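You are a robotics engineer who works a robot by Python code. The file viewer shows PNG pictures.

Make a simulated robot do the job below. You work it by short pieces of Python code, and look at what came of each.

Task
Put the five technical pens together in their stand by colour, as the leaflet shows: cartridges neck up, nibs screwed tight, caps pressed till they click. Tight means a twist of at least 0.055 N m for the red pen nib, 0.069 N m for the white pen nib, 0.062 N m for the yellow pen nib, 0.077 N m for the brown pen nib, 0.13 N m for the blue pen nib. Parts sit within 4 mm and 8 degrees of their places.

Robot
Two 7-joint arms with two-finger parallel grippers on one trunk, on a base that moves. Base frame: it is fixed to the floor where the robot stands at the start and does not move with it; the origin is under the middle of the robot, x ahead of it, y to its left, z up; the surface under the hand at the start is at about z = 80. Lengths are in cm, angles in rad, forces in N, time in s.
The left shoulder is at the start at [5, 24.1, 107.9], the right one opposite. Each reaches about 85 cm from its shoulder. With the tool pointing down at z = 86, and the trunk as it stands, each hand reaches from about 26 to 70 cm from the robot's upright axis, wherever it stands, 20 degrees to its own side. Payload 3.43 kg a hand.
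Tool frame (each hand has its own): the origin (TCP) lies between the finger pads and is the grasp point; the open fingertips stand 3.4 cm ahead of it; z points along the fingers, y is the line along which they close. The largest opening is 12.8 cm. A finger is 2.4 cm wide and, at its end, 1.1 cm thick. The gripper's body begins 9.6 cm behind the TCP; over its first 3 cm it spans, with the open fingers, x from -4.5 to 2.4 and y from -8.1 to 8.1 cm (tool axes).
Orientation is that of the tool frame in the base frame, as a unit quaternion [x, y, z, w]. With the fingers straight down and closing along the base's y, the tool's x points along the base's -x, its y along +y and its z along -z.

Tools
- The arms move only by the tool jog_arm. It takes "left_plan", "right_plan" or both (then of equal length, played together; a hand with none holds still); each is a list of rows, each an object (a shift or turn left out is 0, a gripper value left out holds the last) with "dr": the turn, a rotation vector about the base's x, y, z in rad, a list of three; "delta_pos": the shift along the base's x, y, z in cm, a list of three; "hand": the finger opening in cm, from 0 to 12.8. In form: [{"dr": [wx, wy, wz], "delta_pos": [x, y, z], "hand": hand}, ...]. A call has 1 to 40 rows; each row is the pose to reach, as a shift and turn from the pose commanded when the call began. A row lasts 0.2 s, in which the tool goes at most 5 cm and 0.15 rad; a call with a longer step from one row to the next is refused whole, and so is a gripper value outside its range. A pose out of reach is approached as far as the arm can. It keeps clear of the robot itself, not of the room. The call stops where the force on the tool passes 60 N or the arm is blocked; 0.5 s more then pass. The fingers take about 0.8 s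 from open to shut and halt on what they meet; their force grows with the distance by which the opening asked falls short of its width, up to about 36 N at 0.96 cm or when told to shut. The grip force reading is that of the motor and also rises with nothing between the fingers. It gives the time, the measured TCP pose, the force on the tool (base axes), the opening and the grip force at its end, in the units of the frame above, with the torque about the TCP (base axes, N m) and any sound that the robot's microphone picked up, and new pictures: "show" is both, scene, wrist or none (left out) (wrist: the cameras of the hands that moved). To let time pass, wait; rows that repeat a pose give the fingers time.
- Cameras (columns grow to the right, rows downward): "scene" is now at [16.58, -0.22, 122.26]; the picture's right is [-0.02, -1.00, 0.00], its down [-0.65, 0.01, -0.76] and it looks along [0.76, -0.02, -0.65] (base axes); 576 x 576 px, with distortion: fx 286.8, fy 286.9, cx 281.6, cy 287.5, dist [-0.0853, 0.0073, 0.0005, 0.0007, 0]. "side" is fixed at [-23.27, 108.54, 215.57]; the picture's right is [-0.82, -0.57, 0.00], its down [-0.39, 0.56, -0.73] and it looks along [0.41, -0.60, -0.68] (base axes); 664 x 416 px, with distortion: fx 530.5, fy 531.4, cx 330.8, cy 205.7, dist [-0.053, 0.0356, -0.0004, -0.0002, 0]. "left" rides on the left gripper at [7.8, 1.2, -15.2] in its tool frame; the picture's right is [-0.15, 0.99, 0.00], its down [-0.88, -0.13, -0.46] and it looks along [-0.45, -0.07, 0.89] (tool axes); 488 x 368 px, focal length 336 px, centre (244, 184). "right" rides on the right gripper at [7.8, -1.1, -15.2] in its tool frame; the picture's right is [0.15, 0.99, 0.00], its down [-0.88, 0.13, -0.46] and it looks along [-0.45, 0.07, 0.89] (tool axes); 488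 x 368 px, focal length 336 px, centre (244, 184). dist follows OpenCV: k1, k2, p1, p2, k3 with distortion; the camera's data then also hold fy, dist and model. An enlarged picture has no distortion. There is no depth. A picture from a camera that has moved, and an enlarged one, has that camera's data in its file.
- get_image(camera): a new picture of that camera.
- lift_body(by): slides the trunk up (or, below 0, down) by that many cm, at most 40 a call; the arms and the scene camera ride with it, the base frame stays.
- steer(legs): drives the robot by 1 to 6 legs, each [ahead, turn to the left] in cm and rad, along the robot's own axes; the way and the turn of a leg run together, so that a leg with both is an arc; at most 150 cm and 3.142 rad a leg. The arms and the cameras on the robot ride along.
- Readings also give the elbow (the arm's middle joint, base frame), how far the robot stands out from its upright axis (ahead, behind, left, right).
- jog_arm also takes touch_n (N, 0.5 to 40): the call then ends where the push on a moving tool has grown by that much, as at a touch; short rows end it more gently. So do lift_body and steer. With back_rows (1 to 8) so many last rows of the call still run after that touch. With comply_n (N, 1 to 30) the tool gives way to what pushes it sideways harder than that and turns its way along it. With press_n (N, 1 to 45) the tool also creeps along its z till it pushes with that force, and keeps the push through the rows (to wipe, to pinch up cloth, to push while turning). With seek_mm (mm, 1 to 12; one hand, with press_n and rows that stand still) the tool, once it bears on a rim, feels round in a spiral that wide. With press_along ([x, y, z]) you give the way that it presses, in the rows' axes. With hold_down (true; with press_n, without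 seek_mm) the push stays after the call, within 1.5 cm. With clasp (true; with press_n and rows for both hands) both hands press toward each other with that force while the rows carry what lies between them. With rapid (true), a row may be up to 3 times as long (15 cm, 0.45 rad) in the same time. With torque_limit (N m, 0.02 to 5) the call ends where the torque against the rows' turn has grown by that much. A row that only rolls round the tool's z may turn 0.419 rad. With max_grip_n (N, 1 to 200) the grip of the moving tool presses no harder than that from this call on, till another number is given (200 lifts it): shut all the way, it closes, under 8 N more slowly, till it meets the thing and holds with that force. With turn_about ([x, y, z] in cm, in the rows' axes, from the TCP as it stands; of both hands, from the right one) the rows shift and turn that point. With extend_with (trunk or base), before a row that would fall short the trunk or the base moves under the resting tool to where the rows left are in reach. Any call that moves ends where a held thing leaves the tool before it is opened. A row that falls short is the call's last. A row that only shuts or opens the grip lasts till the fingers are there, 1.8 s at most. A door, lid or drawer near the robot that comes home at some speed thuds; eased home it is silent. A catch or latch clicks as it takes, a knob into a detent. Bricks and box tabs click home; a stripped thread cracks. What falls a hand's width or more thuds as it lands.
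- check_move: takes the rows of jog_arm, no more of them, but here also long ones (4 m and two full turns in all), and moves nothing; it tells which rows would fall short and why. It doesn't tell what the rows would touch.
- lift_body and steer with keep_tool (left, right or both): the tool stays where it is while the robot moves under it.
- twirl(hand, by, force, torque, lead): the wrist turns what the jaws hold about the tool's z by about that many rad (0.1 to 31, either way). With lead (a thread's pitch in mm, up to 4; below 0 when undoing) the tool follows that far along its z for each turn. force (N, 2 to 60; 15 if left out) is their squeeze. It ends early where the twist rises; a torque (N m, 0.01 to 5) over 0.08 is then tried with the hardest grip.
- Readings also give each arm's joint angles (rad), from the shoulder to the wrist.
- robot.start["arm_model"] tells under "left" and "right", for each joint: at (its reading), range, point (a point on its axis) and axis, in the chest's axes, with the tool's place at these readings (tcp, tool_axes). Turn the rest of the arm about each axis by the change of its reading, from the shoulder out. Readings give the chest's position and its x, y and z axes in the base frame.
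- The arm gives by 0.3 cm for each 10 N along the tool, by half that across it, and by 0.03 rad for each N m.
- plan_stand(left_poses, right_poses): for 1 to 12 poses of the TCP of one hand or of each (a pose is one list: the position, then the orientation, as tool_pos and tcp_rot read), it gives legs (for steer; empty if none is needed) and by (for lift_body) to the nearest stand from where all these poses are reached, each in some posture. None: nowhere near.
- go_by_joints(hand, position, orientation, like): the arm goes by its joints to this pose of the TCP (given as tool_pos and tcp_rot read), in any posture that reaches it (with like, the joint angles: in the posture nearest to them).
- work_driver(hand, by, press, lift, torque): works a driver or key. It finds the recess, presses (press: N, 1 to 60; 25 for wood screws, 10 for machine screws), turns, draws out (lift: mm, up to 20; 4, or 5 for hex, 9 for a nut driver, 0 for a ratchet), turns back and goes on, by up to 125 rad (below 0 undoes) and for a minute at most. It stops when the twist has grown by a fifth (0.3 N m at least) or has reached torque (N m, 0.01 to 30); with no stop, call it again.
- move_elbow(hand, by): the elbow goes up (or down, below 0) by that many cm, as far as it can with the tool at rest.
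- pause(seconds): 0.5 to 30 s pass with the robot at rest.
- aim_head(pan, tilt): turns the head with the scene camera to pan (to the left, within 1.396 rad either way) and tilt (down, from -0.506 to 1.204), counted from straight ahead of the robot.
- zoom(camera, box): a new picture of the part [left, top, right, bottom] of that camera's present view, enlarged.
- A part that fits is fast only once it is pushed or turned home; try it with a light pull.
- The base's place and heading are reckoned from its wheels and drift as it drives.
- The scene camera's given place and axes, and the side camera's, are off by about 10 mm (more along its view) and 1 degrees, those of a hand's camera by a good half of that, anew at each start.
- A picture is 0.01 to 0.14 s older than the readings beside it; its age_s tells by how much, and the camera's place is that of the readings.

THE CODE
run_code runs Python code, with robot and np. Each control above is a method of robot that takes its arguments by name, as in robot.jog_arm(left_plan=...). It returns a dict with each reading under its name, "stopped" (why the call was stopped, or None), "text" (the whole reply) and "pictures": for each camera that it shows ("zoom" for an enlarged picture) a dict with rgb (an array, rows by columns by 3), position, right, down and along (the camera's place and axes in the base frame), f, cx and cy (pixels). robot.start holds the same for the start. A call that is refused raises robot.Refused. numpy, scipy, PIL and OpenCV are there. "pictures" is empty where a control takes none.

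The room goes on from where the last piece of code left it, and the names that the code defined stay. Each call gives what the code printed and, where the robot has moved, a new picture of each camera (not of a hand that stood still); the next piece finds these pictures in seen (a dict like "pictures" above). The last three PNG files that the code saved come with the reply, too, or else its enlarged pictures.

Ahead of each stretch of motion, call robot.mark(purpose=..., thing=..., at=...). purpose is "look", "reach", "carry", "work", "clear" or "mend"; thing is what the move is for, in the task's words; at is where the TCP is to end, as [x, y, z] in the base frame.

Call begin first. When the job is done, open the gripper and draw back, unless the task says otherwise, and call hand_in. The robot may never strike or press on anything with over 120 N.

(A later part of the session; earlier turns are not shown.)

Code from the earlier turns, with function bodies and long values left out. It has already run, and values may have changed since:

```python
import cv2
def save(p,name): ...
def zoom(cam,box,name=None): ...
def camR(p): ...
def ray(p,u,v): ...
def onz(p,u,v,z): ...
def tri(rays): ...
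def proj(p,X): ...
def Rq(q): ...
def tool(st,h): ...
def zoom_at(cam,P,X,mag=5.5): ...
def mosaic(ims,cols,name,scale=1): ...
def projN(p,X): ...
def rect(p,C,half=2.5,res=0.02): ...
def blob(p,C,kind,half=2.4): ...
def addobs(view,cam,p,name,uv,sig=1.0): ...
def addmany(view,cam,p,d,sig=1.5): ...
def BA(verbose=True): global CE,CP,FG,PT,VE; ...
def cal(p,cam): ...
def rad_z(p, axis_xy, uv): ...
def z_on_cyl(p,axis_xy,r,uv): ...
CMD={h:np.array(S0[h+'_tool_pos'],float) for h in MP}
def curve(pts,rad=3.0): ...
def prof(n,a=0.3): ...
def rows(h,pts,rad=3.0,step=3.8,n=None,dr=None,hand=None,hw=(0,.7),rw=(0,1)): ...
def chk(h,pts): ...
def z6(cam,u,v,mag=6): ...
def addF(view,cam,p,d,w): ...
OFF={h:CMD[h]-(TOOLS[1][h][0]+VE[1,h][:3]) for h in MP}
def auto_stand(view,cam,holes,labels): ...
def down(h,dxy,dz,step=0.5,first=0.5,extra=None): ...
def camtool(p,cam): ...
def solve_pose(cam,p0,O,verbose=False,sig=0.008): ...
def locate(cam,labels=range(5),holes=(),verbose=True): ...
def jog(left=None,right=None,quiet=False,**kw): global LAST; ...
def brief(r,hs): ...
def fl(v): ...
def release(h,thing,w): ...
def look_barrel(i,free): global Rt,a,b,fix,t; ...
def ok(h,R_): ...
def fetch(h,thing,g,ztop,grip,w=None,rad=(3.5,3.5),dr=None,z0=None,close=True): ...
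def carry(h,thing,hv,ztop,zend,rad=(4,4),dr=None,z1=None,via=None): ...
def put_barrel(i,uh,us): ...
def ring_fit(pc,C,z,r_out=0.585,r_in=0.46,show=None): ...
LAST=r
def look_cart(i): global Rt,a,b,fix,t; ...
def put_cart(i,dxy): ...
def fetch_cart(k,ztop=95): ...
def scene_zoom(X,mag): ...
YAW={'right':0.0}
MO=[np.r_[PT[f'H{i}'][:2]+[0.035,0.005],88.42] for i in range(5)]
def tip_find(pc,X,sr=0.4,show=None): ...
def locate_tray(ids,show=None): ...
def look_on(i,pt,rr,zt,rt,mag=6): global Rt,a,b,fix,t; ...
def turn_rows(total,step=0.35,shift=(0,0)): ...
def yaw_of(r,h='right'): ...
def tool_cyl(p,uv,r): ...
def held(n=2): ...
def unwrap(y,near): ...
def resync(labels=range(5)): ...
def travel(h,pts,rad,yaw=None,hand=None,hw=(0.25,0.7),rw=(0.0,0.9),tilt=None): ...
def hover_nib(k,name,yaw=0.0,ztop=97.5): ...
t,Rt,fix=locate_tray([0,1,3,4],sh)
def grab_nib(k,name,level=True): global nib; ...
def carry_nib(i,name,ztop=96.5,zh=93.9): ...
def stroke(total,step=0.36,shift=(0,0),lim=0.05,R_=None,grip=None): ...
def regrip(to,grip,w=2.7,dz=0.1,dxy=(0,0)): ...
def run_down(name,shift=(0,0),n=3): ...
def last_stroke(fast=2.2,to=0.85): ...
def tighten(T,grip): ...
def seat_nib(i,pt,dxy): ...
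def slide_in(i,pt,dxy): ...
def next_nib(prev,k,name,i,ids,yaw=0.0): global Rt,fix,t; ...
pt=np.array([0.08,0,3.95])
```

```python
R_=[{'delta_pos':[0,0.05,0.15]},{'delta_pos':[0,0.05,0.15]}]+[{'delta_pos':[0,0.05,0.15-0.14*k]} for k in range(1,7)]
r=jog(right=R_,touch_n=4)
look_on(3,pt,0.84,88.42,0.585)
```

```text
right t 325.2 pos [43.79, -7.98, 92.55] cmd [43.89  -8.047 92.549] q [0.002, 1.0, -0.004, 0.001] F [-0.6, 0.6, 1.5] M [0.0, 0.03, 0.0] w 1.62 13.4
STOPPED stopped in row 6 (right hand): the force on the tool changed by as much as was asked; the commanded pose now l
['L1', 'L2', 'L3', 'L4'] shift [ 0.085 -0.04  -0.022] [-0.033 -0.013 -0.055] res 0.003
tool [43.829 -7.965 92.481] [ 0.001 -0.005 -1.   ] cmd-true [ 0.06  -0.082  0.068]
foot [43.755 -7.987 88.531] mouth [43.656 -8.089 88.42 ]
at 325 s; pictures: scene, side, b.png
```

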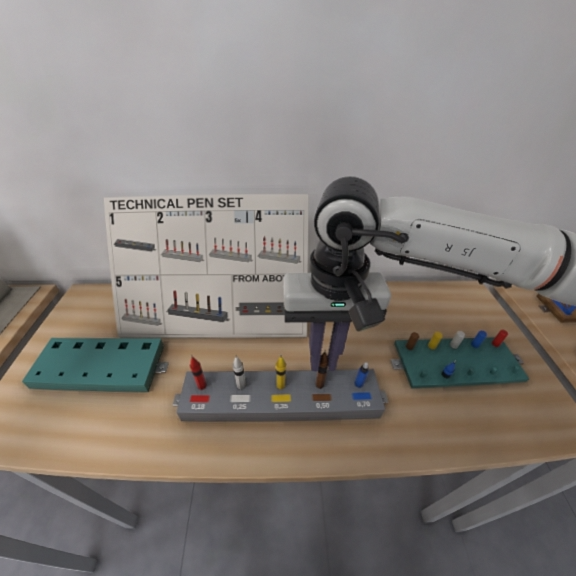

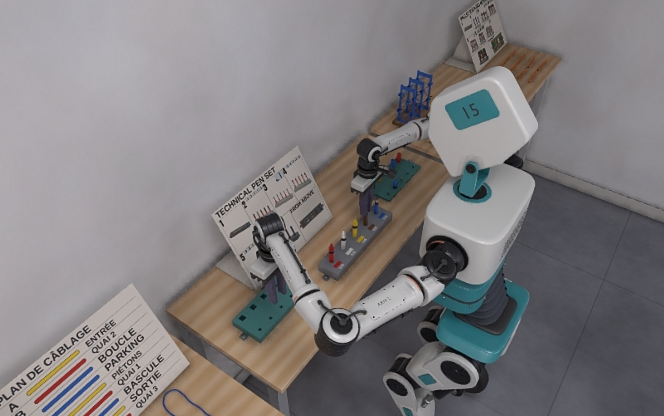

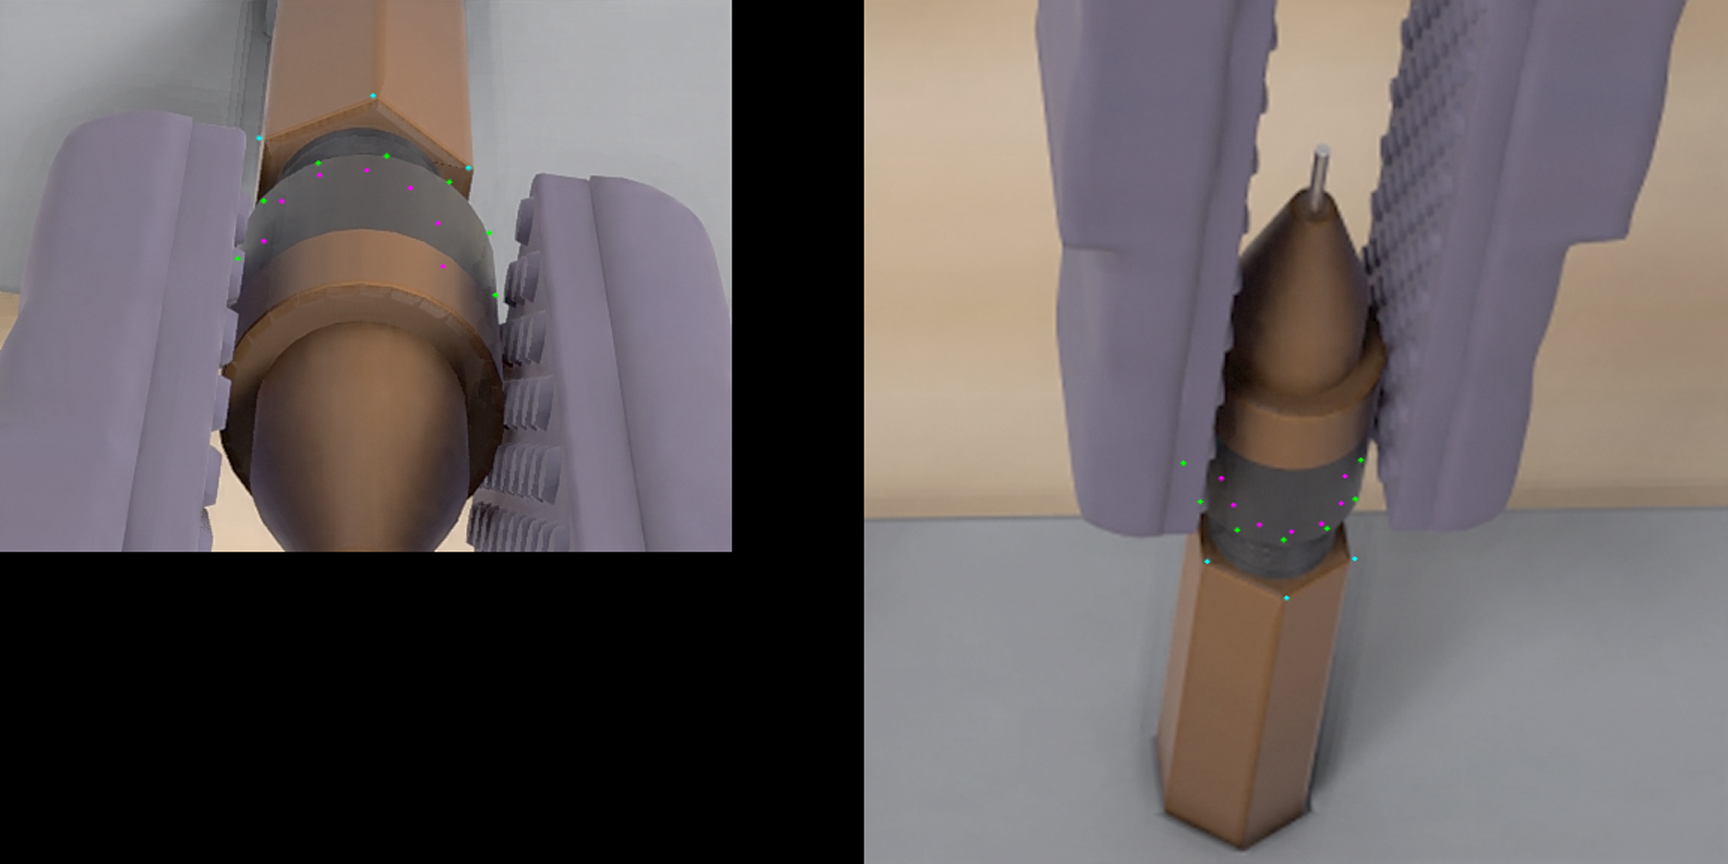

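```python
robot.mark(purpose='work',thing='brown pen nib',at=fl(CMD['right']-[0,0,0.9]))
r=stroke(4.6,step=0.3,shift=(-0.10,-0.07))
t,Rt,fix=locate('right');print(t)
save(z6('right',240,150,6),'b.png')
```

```text
right t 329.0 pos [43.73, -8.25, 92.15] cmd [43.73 -8.25 92.15] q [0.745, -0.667, 0.0, -0.002] F [-1.0, -1.1, 2.7] M [-0.06, -0.03, -0.02] w 1.62 13.6
   turned 4.6
['L4'] shift [ 0.082 -0.034 -0.017] [-0.003 -0.012  0.011] res 0.0
[43.693 -8.127 92.115]
at 329 s; pictures: scene, right, side, b.png
```

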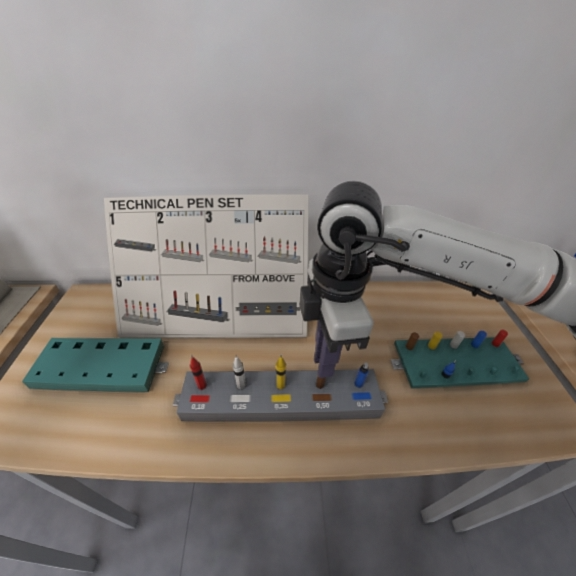

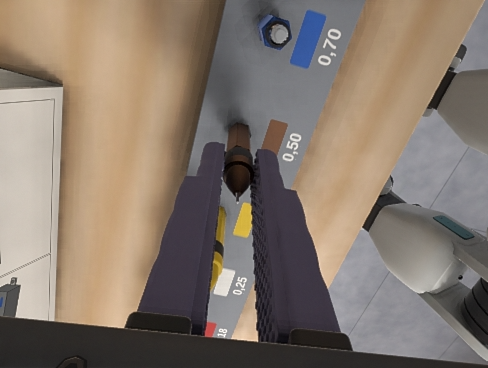

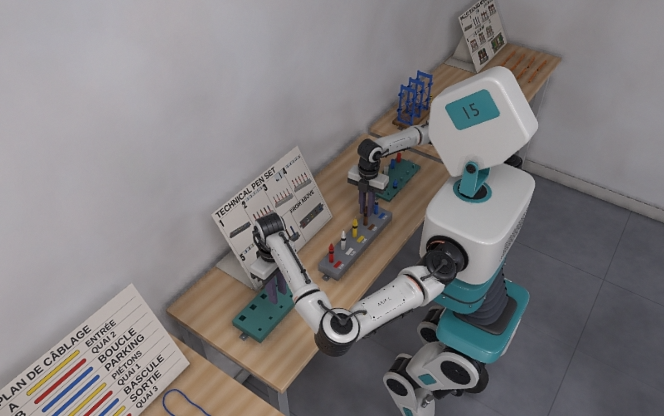

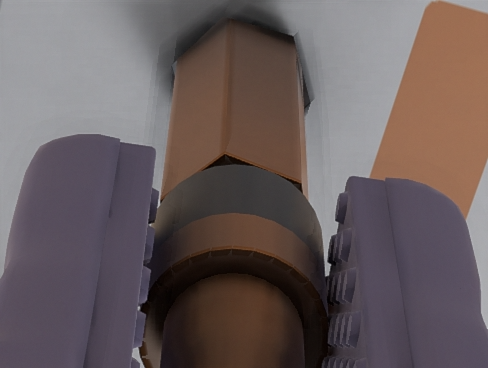

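```python
ims=[]
for k in range(2):
    regrip(0.85,9,dz=0.05);r=stroke(5.45);ims.append(z6('right',240,150,6)['rgb'])
    if r['stopped']: break
if not r['stopped']: r=last_stroke(2.3)
if r['stopped']:
    r=tighten(0.108,20);q=held(1)
ims.append(z6('right',240,150,6)['rgb']);mosaic(ims,3,'b.png')
```

```text
right t 334.3 pos [43.7, -8.08, 92.09] cmd [43.79  -8.117 92.2  ] q [-0.411, 0.911, 0.0, 0.0] F [0.3, -1.3, 0.0] M [-0.01, 0.04, 0.0] w 1.67 10.5
right t 338.5 pos [43.63, -8.19, 91.94] cmd [43.63 -8.19 91.94] q [0.743, -0.669, -0.002, -0.003] F [-0.8, 0.2, 2.8] M [-0.05, 0.04, 0.03] w 1.64 10.0
   turned 5.46
right t 344.0 pos [43.51, -8.11, 91.87] cmd [43.79  -8.117 91.99 ] q [-0.413, 0.911, 0.0, 0.002] F [-0.4, 0.7, -0.6] M [0.0, 0.0, -0.01] w 1.62 10.3
right t 348.0 pos [43.76, -8.06, 91.66] cmd [43.76 -8.06 91.66] q [0.744, -0.668, -0.002, -0.001] F [-0.7, 0.1, 2.4] M [0.02, 0.0, 0.01] w 1.61 10.1
   turned 5.45
right t 353.5 pos [43.76, -8.13, 91.78] cmd [43.79  -8.117 91.76 ] q [-0.412, 0.911, 0.003, 0.002] F [0.2, 0.4, -0.2] M [-0.02, 0.0, 0.01] w 1.63 10.1
right t 359.9 pos [43.58, -8.08, 91.56] cmd [43.58 -8.08 91.56] q [0.759, -0.651, -0.002, 0.0] F [-0.5, 0.4, 0.8] M [0.04, -0.01, 0.0] w 1.62 9.3
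STOPPED stopped in row 28 (right hand): the torque grew by the amount asked; the commanded pose is now the measured on
   turned 5.41
right t 364.2 pos [43.57, -8.08, 91.56] cmd [43.79  -8.117 91.56 ] q [-0.685, 0.728, 0.002, 0.001] F [0.6, -0.7, 0.8] M [0.0, 0.01, 0.09] w 1.62 17.4
STOPPED stopped in row 10 (right hand): the torque grew by the amount asked; the commanded pose is now the measured on
before 0.0 turned 0.21373687250833928 yaw -4.773236853945957
twist [0.09, 0.09] 0.09
at 365 s; pictures: scene, right, side, b.png
```

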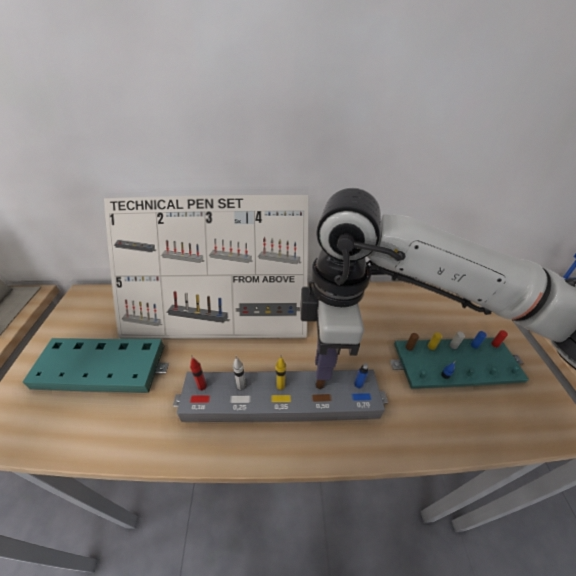

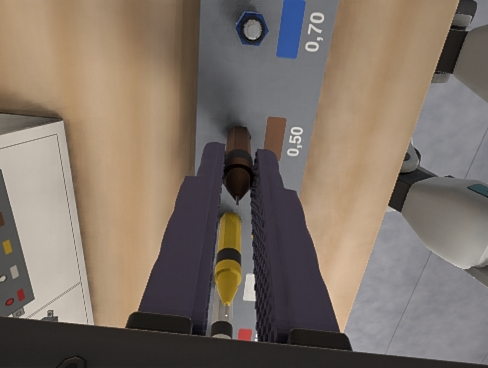

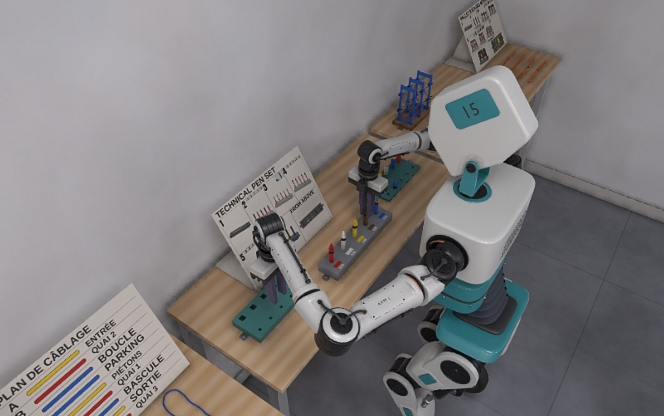

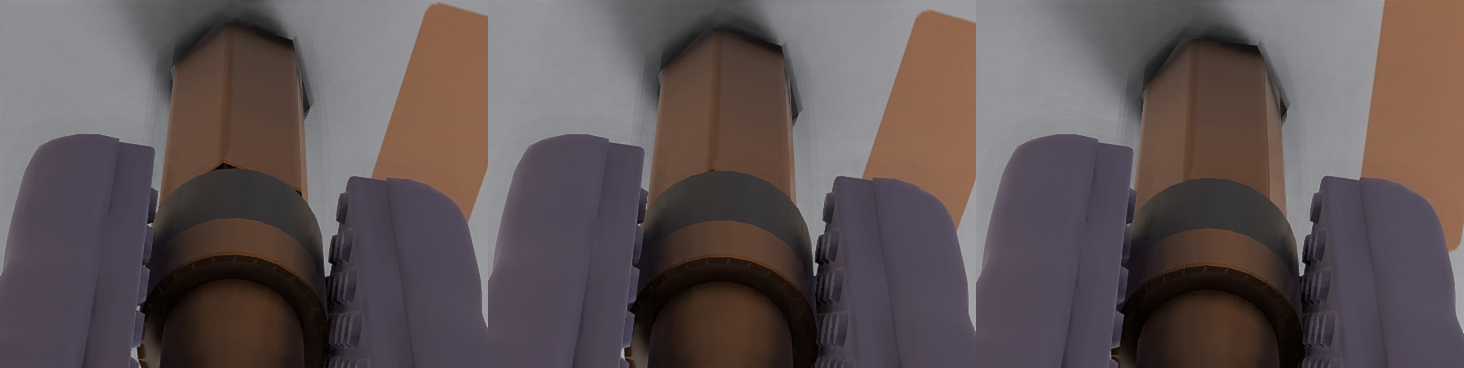

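```python
import inspect
RATE=0.3
def travel(h,pts,rad,yaw=None,hand=None,hw=(0.25,0.7),rw=(0.0,0.9)):
    d=0 if yaw is None else yaw-YAW[h];n=None
    while True:
        R_=rows(h,pts,rad=rad,n=n,hand=hand,hw=hw);n=len(R_)
        if abs(d)<1e-6: break
        x=np.clip((np.arange(1,n+1)/n-rw[0])/(rw[1]-rw[0]),0,1);u=np.interp(x,np.linspace(0,1,201),np.r_[0,prof(200,0.15)])
        if np.max(np.diff(np.r_[0,u]))*abs(d)<RATE:
            for q_,w in zip(R_,u): q_['dr']=[0,0,float(d*w)]
            break
        n+=1
    return R_
resync();release('right','brown pen nib',3.4)
try: hover_nib(1,'blue',0.0,98.5)
except robot.Refused as e:
    print('refused',e);RATE=0.146;hover_nib(1,'blue',-0.6,98.5)
sh=[];t,Rt,fix=locate_tray([1],sh);print('tool',t,Rt[:,2],'cmd-true',CMD['right']-t)
mosaic([cv2.resize(s,(360,360)) for s in sh]+[scene_zoom(np.r_[MO[3][:2],89],10)['rgb'][100:460,108:468]],3,'c.png')
```

```text
[] shift [0. 0. 0.] [0. 0. 0.] res None
refused row 2 steps farther than a row can; nothing moved
right t 373.1 pos [45.98, -33.62, 90.14] cmd [ 45.979 -33.605  90.2  ] q [0.293, 0.956, 0.001, -0.001] F [0.0, 0.6, 0.4] M [0.04, 0.02, -0.02] w 3.4 0.0
38 rows; yaw -0.594790324825645 [1.396, 1.082, -1.393, 1.758, -1.648, 1.607, -1.88]
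['N1'] shift [-0.014 -0.067  0.008] [-0.004  0.001 -0.   ] res 0.001
tool [ 45.923 -33.587  90.081] [ 0.001  0.001 -1.   ] cmd-true [ 0.056 -0.018  0.119]
at 373 s; pictures: scene, right, side, c.png
```

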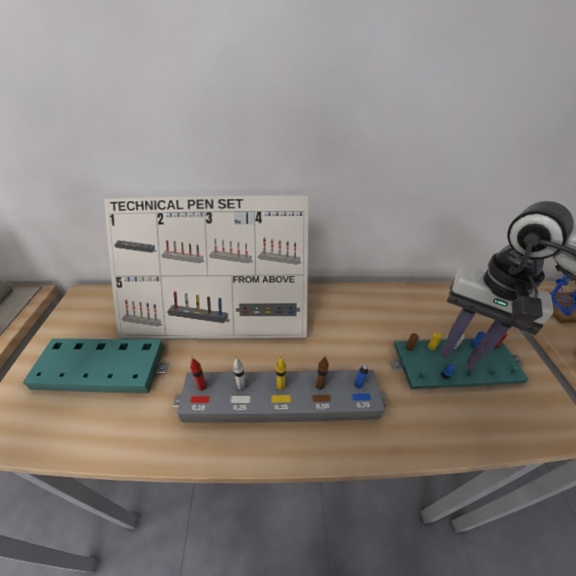

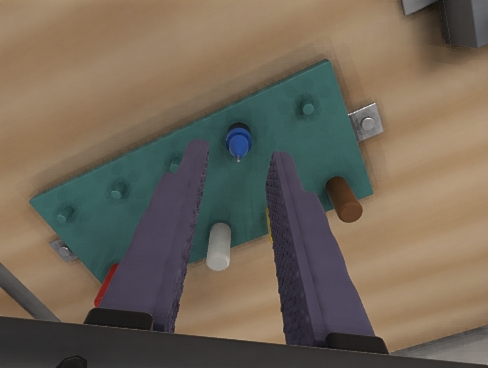

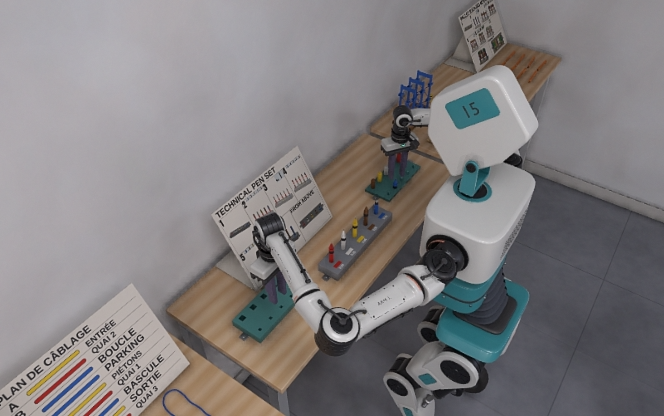

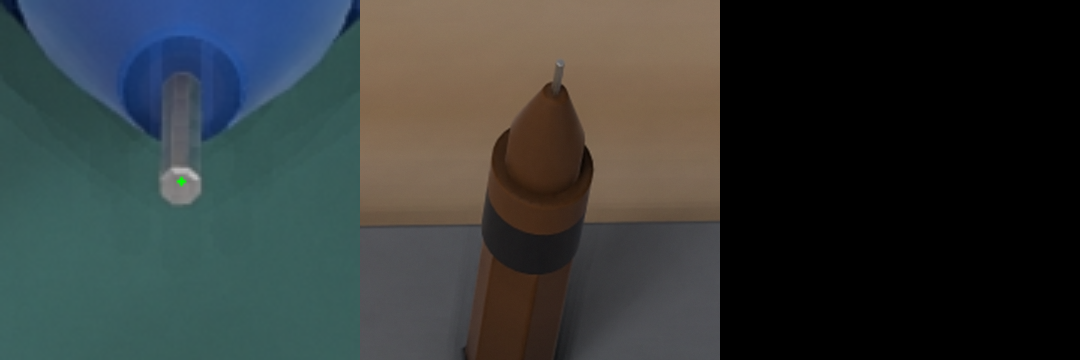

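```python
OFF['right']=CMD['right']-t+[-0.08,-0.03,0]
grab_nib(1,'blue',level=False);carry_nib(4,'blue',zh=93.7)
look_on(4,np.array([0,0,3.9]),0.84,88.42,0.585)
```

```text
right t 375.7 pos [45.91, -33.59, 85.07] cmd [ 46.045 -33.623  85.119] q [0.294, 0.956, 0.0, 0.0] F [-0.1, 0.2, -0.2] M [0.01, -0.04, 0.0] w 1.64 9.2
tip in tool [-0.009 -0.027 -0.88 ]
right t 378.4 pos [43.38, -15.22, 93.85] cmd [ 43.6   -15.156  93.819] q [-0.001, 1.0, -0.001, 0.004] F [-0.5, 0.1, -0.3] M [0.01, 0.0, 0.01] w 1.63 14.0
['L2', 'L3', 'L4'] shift [0.002 0.05  0.032] [-0.023  0.001  0.109] res 0.002
tool [ 43.554 -15.13   93.854] [ 0.006 -0.003 -1.   ] cmd-true [ 0.046 -0.026 -0.035]
foot [ 43.577 -15.143  89.954] mouth [ 43.624 -15.108  88.42 ]
at 378 s; pictures: scene, right, side, a.png, b.png
```

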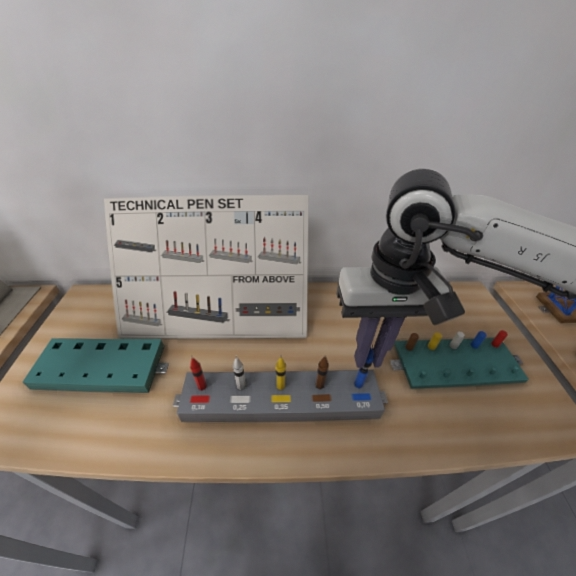

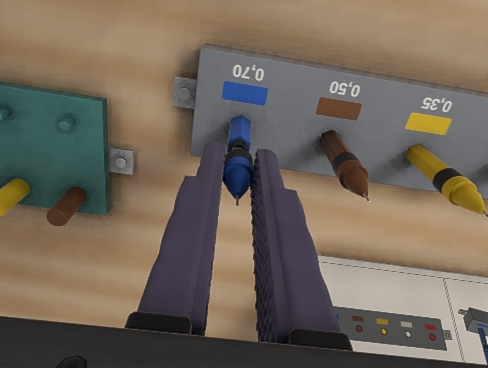

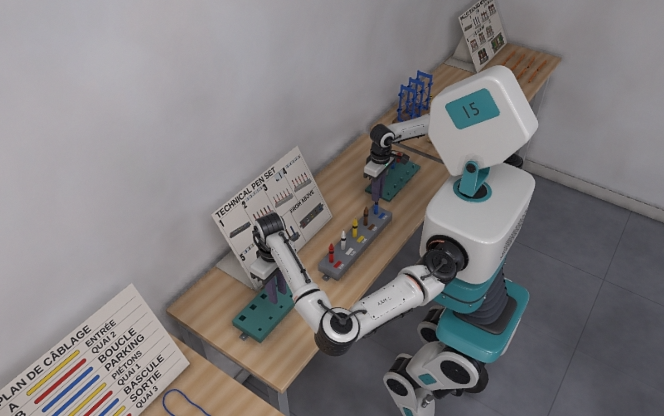

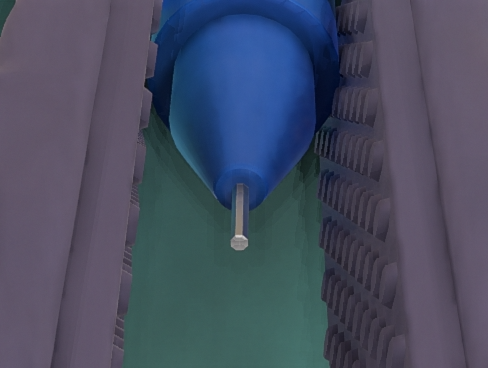

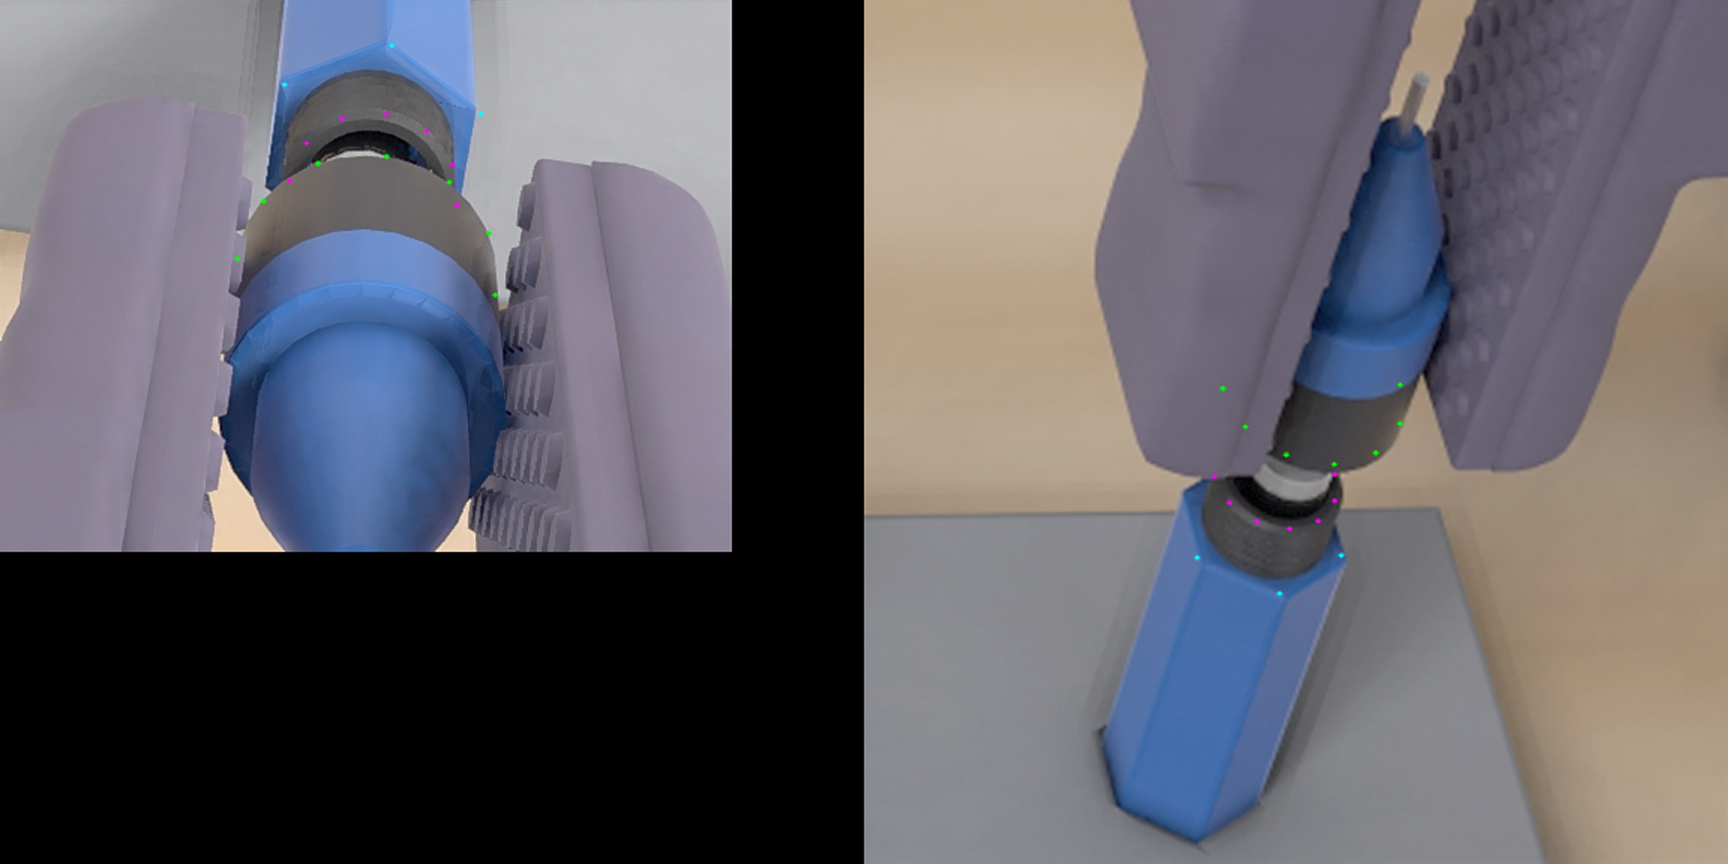

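```python
pt=np.array([0,0,3.9])
r=jog(right=down('right',(0.0,0.0),2.1,step=0.25),touch_n=4)
look_on(4,pt,0.84,88.42,0.585)
```

```text
right t 380.8 pos [43.62, -15.13, 92.16] cmd [ 43.6   -15.156  92.162] q [-0.001, 1.0, -0.001, 0.004] F [0.5, -0.3, 1.9] M [0.02, 0.0, 0.0] w 1.63 14.2
STOPPED stopped in row 9 (right hand): the force on the tool changed by as much as was asked; the commanded pose now l
['L2', 'L3', 'L4'] shift [ 0.121  0.034 -0.11 ] [-0.043 -0.021  0.047] res 0.001
tool [ 43.572 -15.128  92.094] [ 0.005 -0.002 -1.   ] cmd-true [ 0.027 -0.028  0.068]
foot [ 43.592 -15.137  88.194] mouth [ 43.624 -15.108  88.42 ]
at 381 s; pictures: scene, right, side, b.png
```

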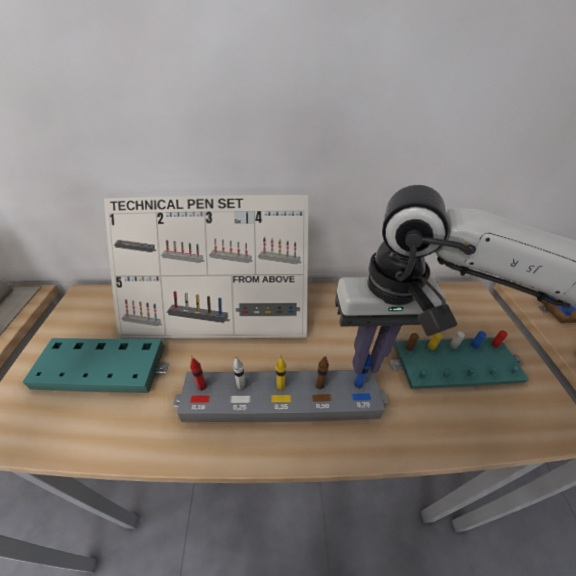

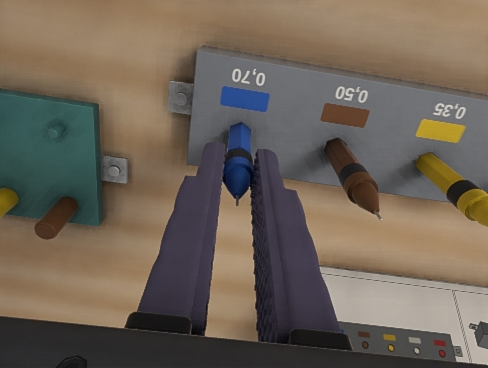

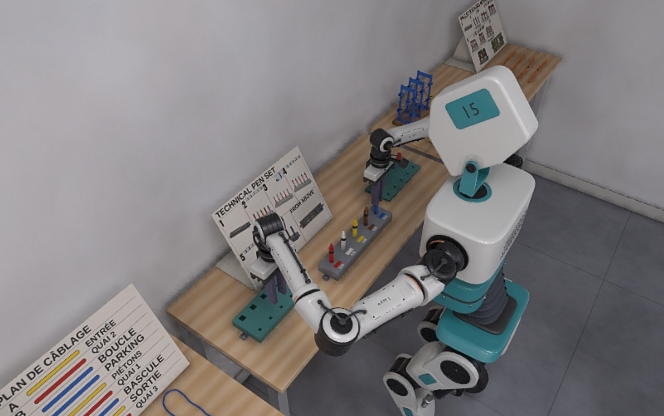

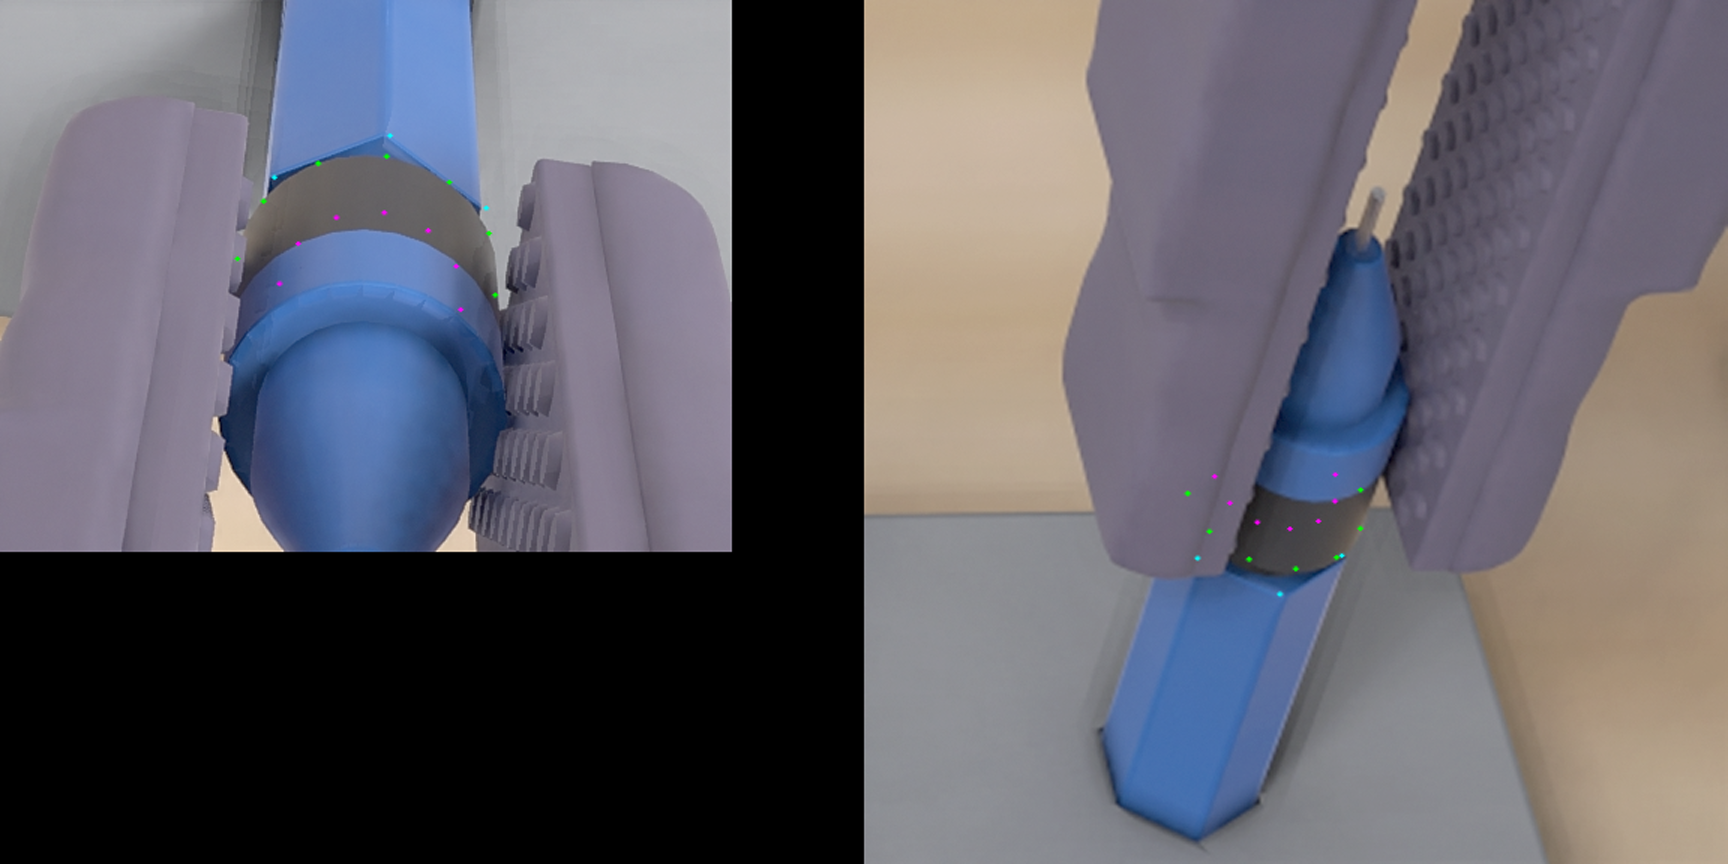

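```python
rg=LAST["right joints allow a turn about the tool's z of"];print(rg,LAST['right_joint angles'])
assert rg[0]>4.7 and rg[1]<-0.86
r=run_down('blue',(0.02,0.01))
if not r['stopped']: r=last_stroke(2.0)
if r['stopped']:
    r=tighten(0.175,32);q=held(1)
save(z6('right',240,150,6),'b.png')
```

```text
[4.887, -1.047] [1.45, 0.674, -1.405, 1.869, -1.641, 1.686, -1.96]
right t 384.5 pos [43.67, -15.06, 92.05] cmd [ 43.67 -15.06  92.05] q [0.744, -0.668, -0.003, 0.0] F [0.7, 1.0, 3.5] M [0.0, -0.06, 0.01] w 1.63 14.5
   turned 4.6
right t 389.9 pos [43.66, -15.08, 92.1] cmd [ 43.62  -15.146  92.15 ] q [-0.413, 0.911, 0.003, 0.0] F [0.1, 0.1, -0.6] M [0.01, -0.03, 0.0] w 1.66 10.5
right t 394.0 pos [43.61, -15.2, 91.98] cmd [ 43.61 -15.2   91.98] q [0.744, -0.668, -0.001, -0.002] F [0.2, 0.8, 2.8] M [0.06, 0.03, 0.06] w 1.63 10.5
   turned 5.45
right t 399.5 pos [43.58, -15.21, 92.01] cmd [ 43.62  -15.146  92.08 ] q [-0.414, 0.91, 0.002, 0.001] F [-0.2, -0.1, 0.3] M [-0.02, -0.03, 0.02] w 1.63 10.9
right t 403.6 pos [43.42, -15.16, 91.81] cmd [ 43.42 -15.16  91.81] q [0.745, -0.667, -0.002, -0.003] F [0.1, 0.1, 3.5] M [0.0, 0.01, 0.01] w 1.63 10.3
   turned 5.45
right t 409.2 pos [43.54, -15.19, 91.92] cmd [ 43.62  -15.146  91.91 ] q [-0.412, 0.911, 0.001, 0.0] F [-0.7, -0.4, -0.3] M [-0.03, 0.01, 0.02] w 1.66 10.4
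right t 412.7 pos [43.57, -15.25, 91.92] cmd [ 43.57 -15.25  91.92] q [0.9, 0.437, 0.0, 0.0] F [0.1, 1.3, 1.4] M [-0.04, 0.01, -0.03] w 1.66 10.7
STOPPED stopped in row 15 (right hand): the torque grew by the amount asked; the commanded pose is now the measured on
   turned 3.09
right t 420.7 pos [43.56, -15.22, 91.92] cmd [ 43.62  -15.146  91.92 ] q [0.984, 0.176, -0.001, -0.001] F [-0.1, -0.7, 0.3] M [0.0, 0.0, 0.13] w 1.58 36.0
STOPPED stopped in row 22 (right hand): the torque grew by the amount asked; the commanded pose is now the measured on
before -0.03 turned 0.5500685108990053 yaw -2.787610317821766
twist [0.13, 0.13] 0.13
at 421 s; pictures: scene, right, side, a.png, b.png
```

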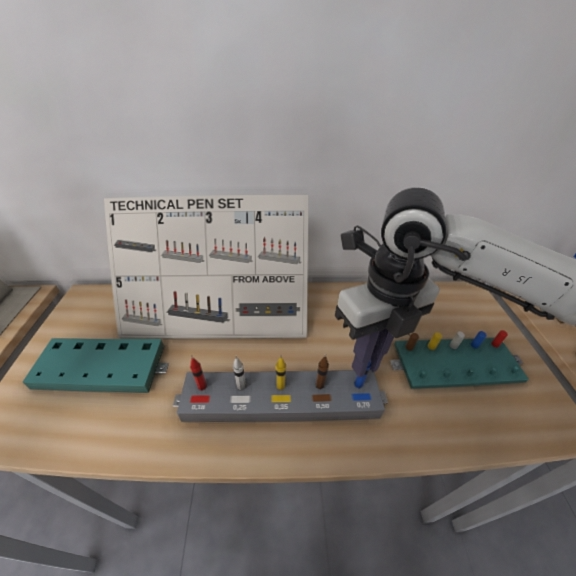

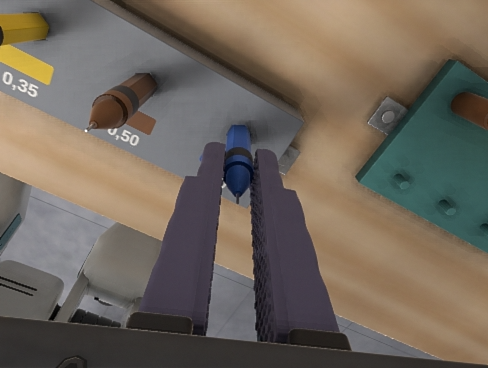

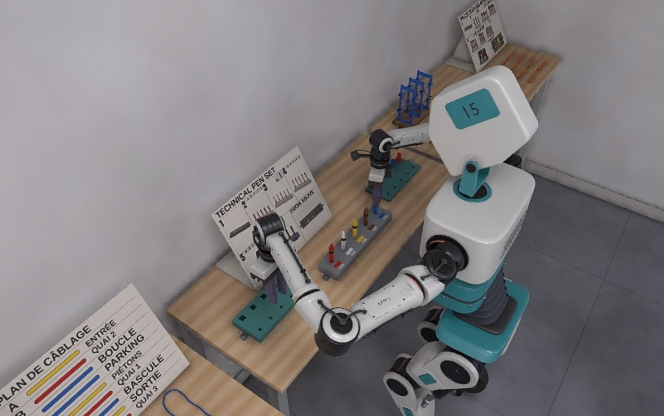

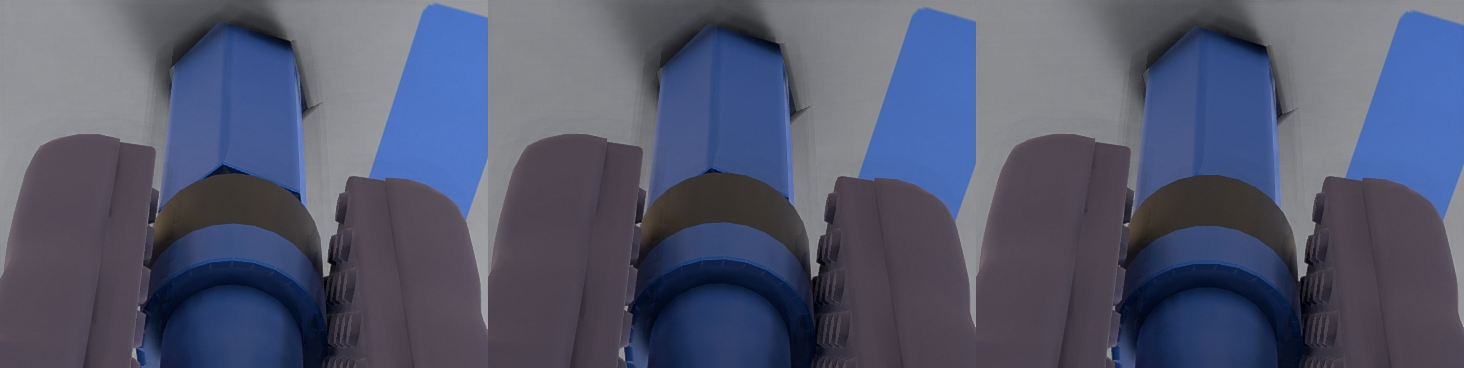

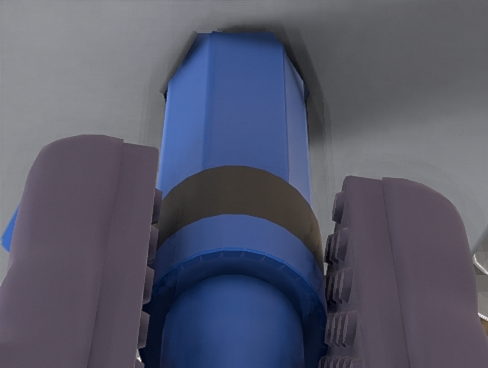

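```python
y0=YAW['right']
r=jog(right=[{'dr':[0,0,-0.02*k]} for k in range(1,21)],torque_limit=0.045);YAW['right']=unwrap(yaw_of(r),y0);print('turned',y0-YAW['right'])
q=held(2)
save(z6('right',240,150,6),'b.png')
```

```text
right t 423.0 pos [43.56, -15.21, 91.92] cmd [ 43.62  -15.146  91.92 ] q [0.989, 0.148, 0.0, 0.0] F [0.6, -0.1, -0.5] M [0.01, 0.02, 0.17] w 1.57 36.4
STOPPED stopped in row 4 (right hand): the torque grew by the amount asked; the commanded pose is now the measured one
turned 0.056894687356831675
twist [0.17, 0.18, 0.14] 0.16333333333333333
at 424 s; pictures: scene, right, side, b.png
```

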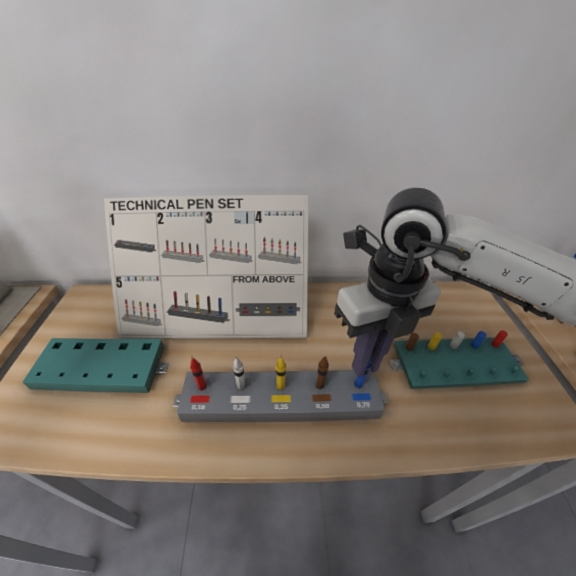

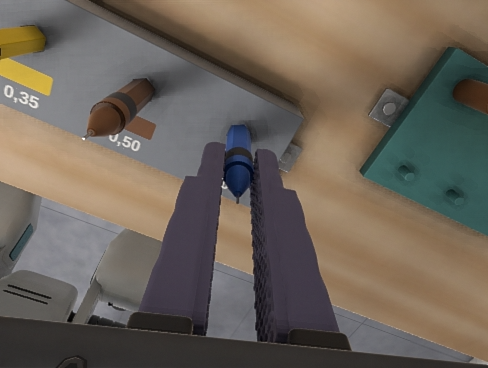

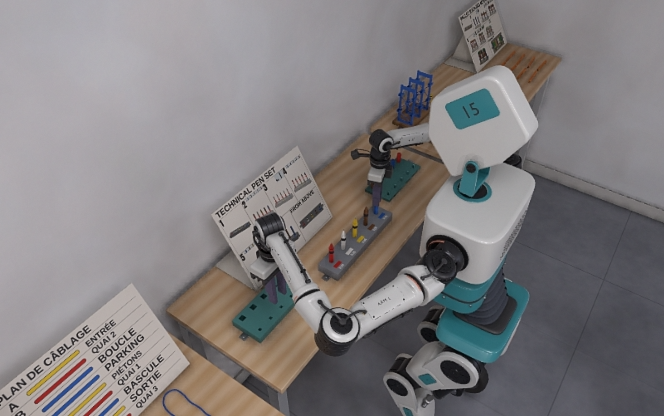

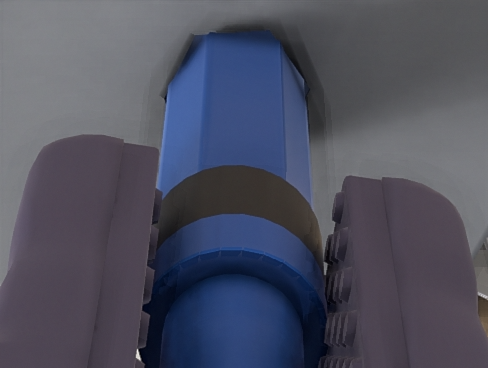

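```python
RATE=0.146
def hover_cap(k,name,yaw,z0,rad0=2.0):
    c=CMD['right'].copy();g=np.r_[PT[f'K{k}'][:2],89.6]+OFF['right']
    R_=travel('right',[[c[0],c[1],z0],[g[0],g[1],min(z0,96.5)],g],[rad0,4],yaw=yaw);ok('right',R_)
    robot.mark(purpose='reach',thing=name+' pen cap',at=fl(g-[0,0,4.1]))
    r=jog(right=R_);YAW['right']=yaw;print(len(R_),'rows; yaw',yaw_of(r),r['right_joint angles'])
def locate_caps(ids):
    p0=robot.get_image(camera='right')['pictures']['right'];P=cal(p0,'right');O=[];sh=[]
    for i in ids:
        X=np.r_[PT[f'K{i}'][:2],84.95];u,v=proj(P,X)
        if not(30<u<458 and 25<v<290): continue
        pc=cal(zoom_at('right',P,X,5),'right');c=ring_fit(pc,X,84.95,0.82,0.66,show=sh);O.append((X,ray(pc,*projN(pc,c))[1],f'K{i}'))
    mosaic(sh,4,'c.png',1.5)
    return solve_pose('right',p0,O,True,sig=0.03)
resync();release('right','blue pen nib',3.4)
hover_cap(4,'red',-0.35,98.5)
t,Rt,fix=locate_caps([4]);print('tool',t,Rt[:,2],'cmd-true',CMD['right']-t)
ZS=[scene_zoom(np.r_[MO[i][:2],87.5],7.5) for i in range(5)]
mosaic([q['rgb'][60:500,138:438] for q in ZS],5,'a.png')
```

```text
[] shift [0. 0. 0.] [0. 0. 0.] res None
right t 429.7 pos [52.99, -48.62, 89.53] cmd [ 52.87  -48.595  89.6  ] q [0.176, 0.984, 0.001, -0.001] F [0.1, 0.5, 0.0] M [-0.03, 0.01, -0.01] w 3.34 0.1
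23 rows; yaw -0.3539785808827382 [1.429, 1.012, -1.408, 1.108, -1.655, 1.576, -2.697]
['K4'] shift [-0.196 -0.037 -0.076] [-0.003  0.014  0.   ] res 0.012
tool [ 53.035 -48.566  89.422] [-0.002  0.004 -1.   ] cmd-true [-0.165 -0.029  0.178]
at 430 s; pictures: scene, right, side, c.png, a.png
```

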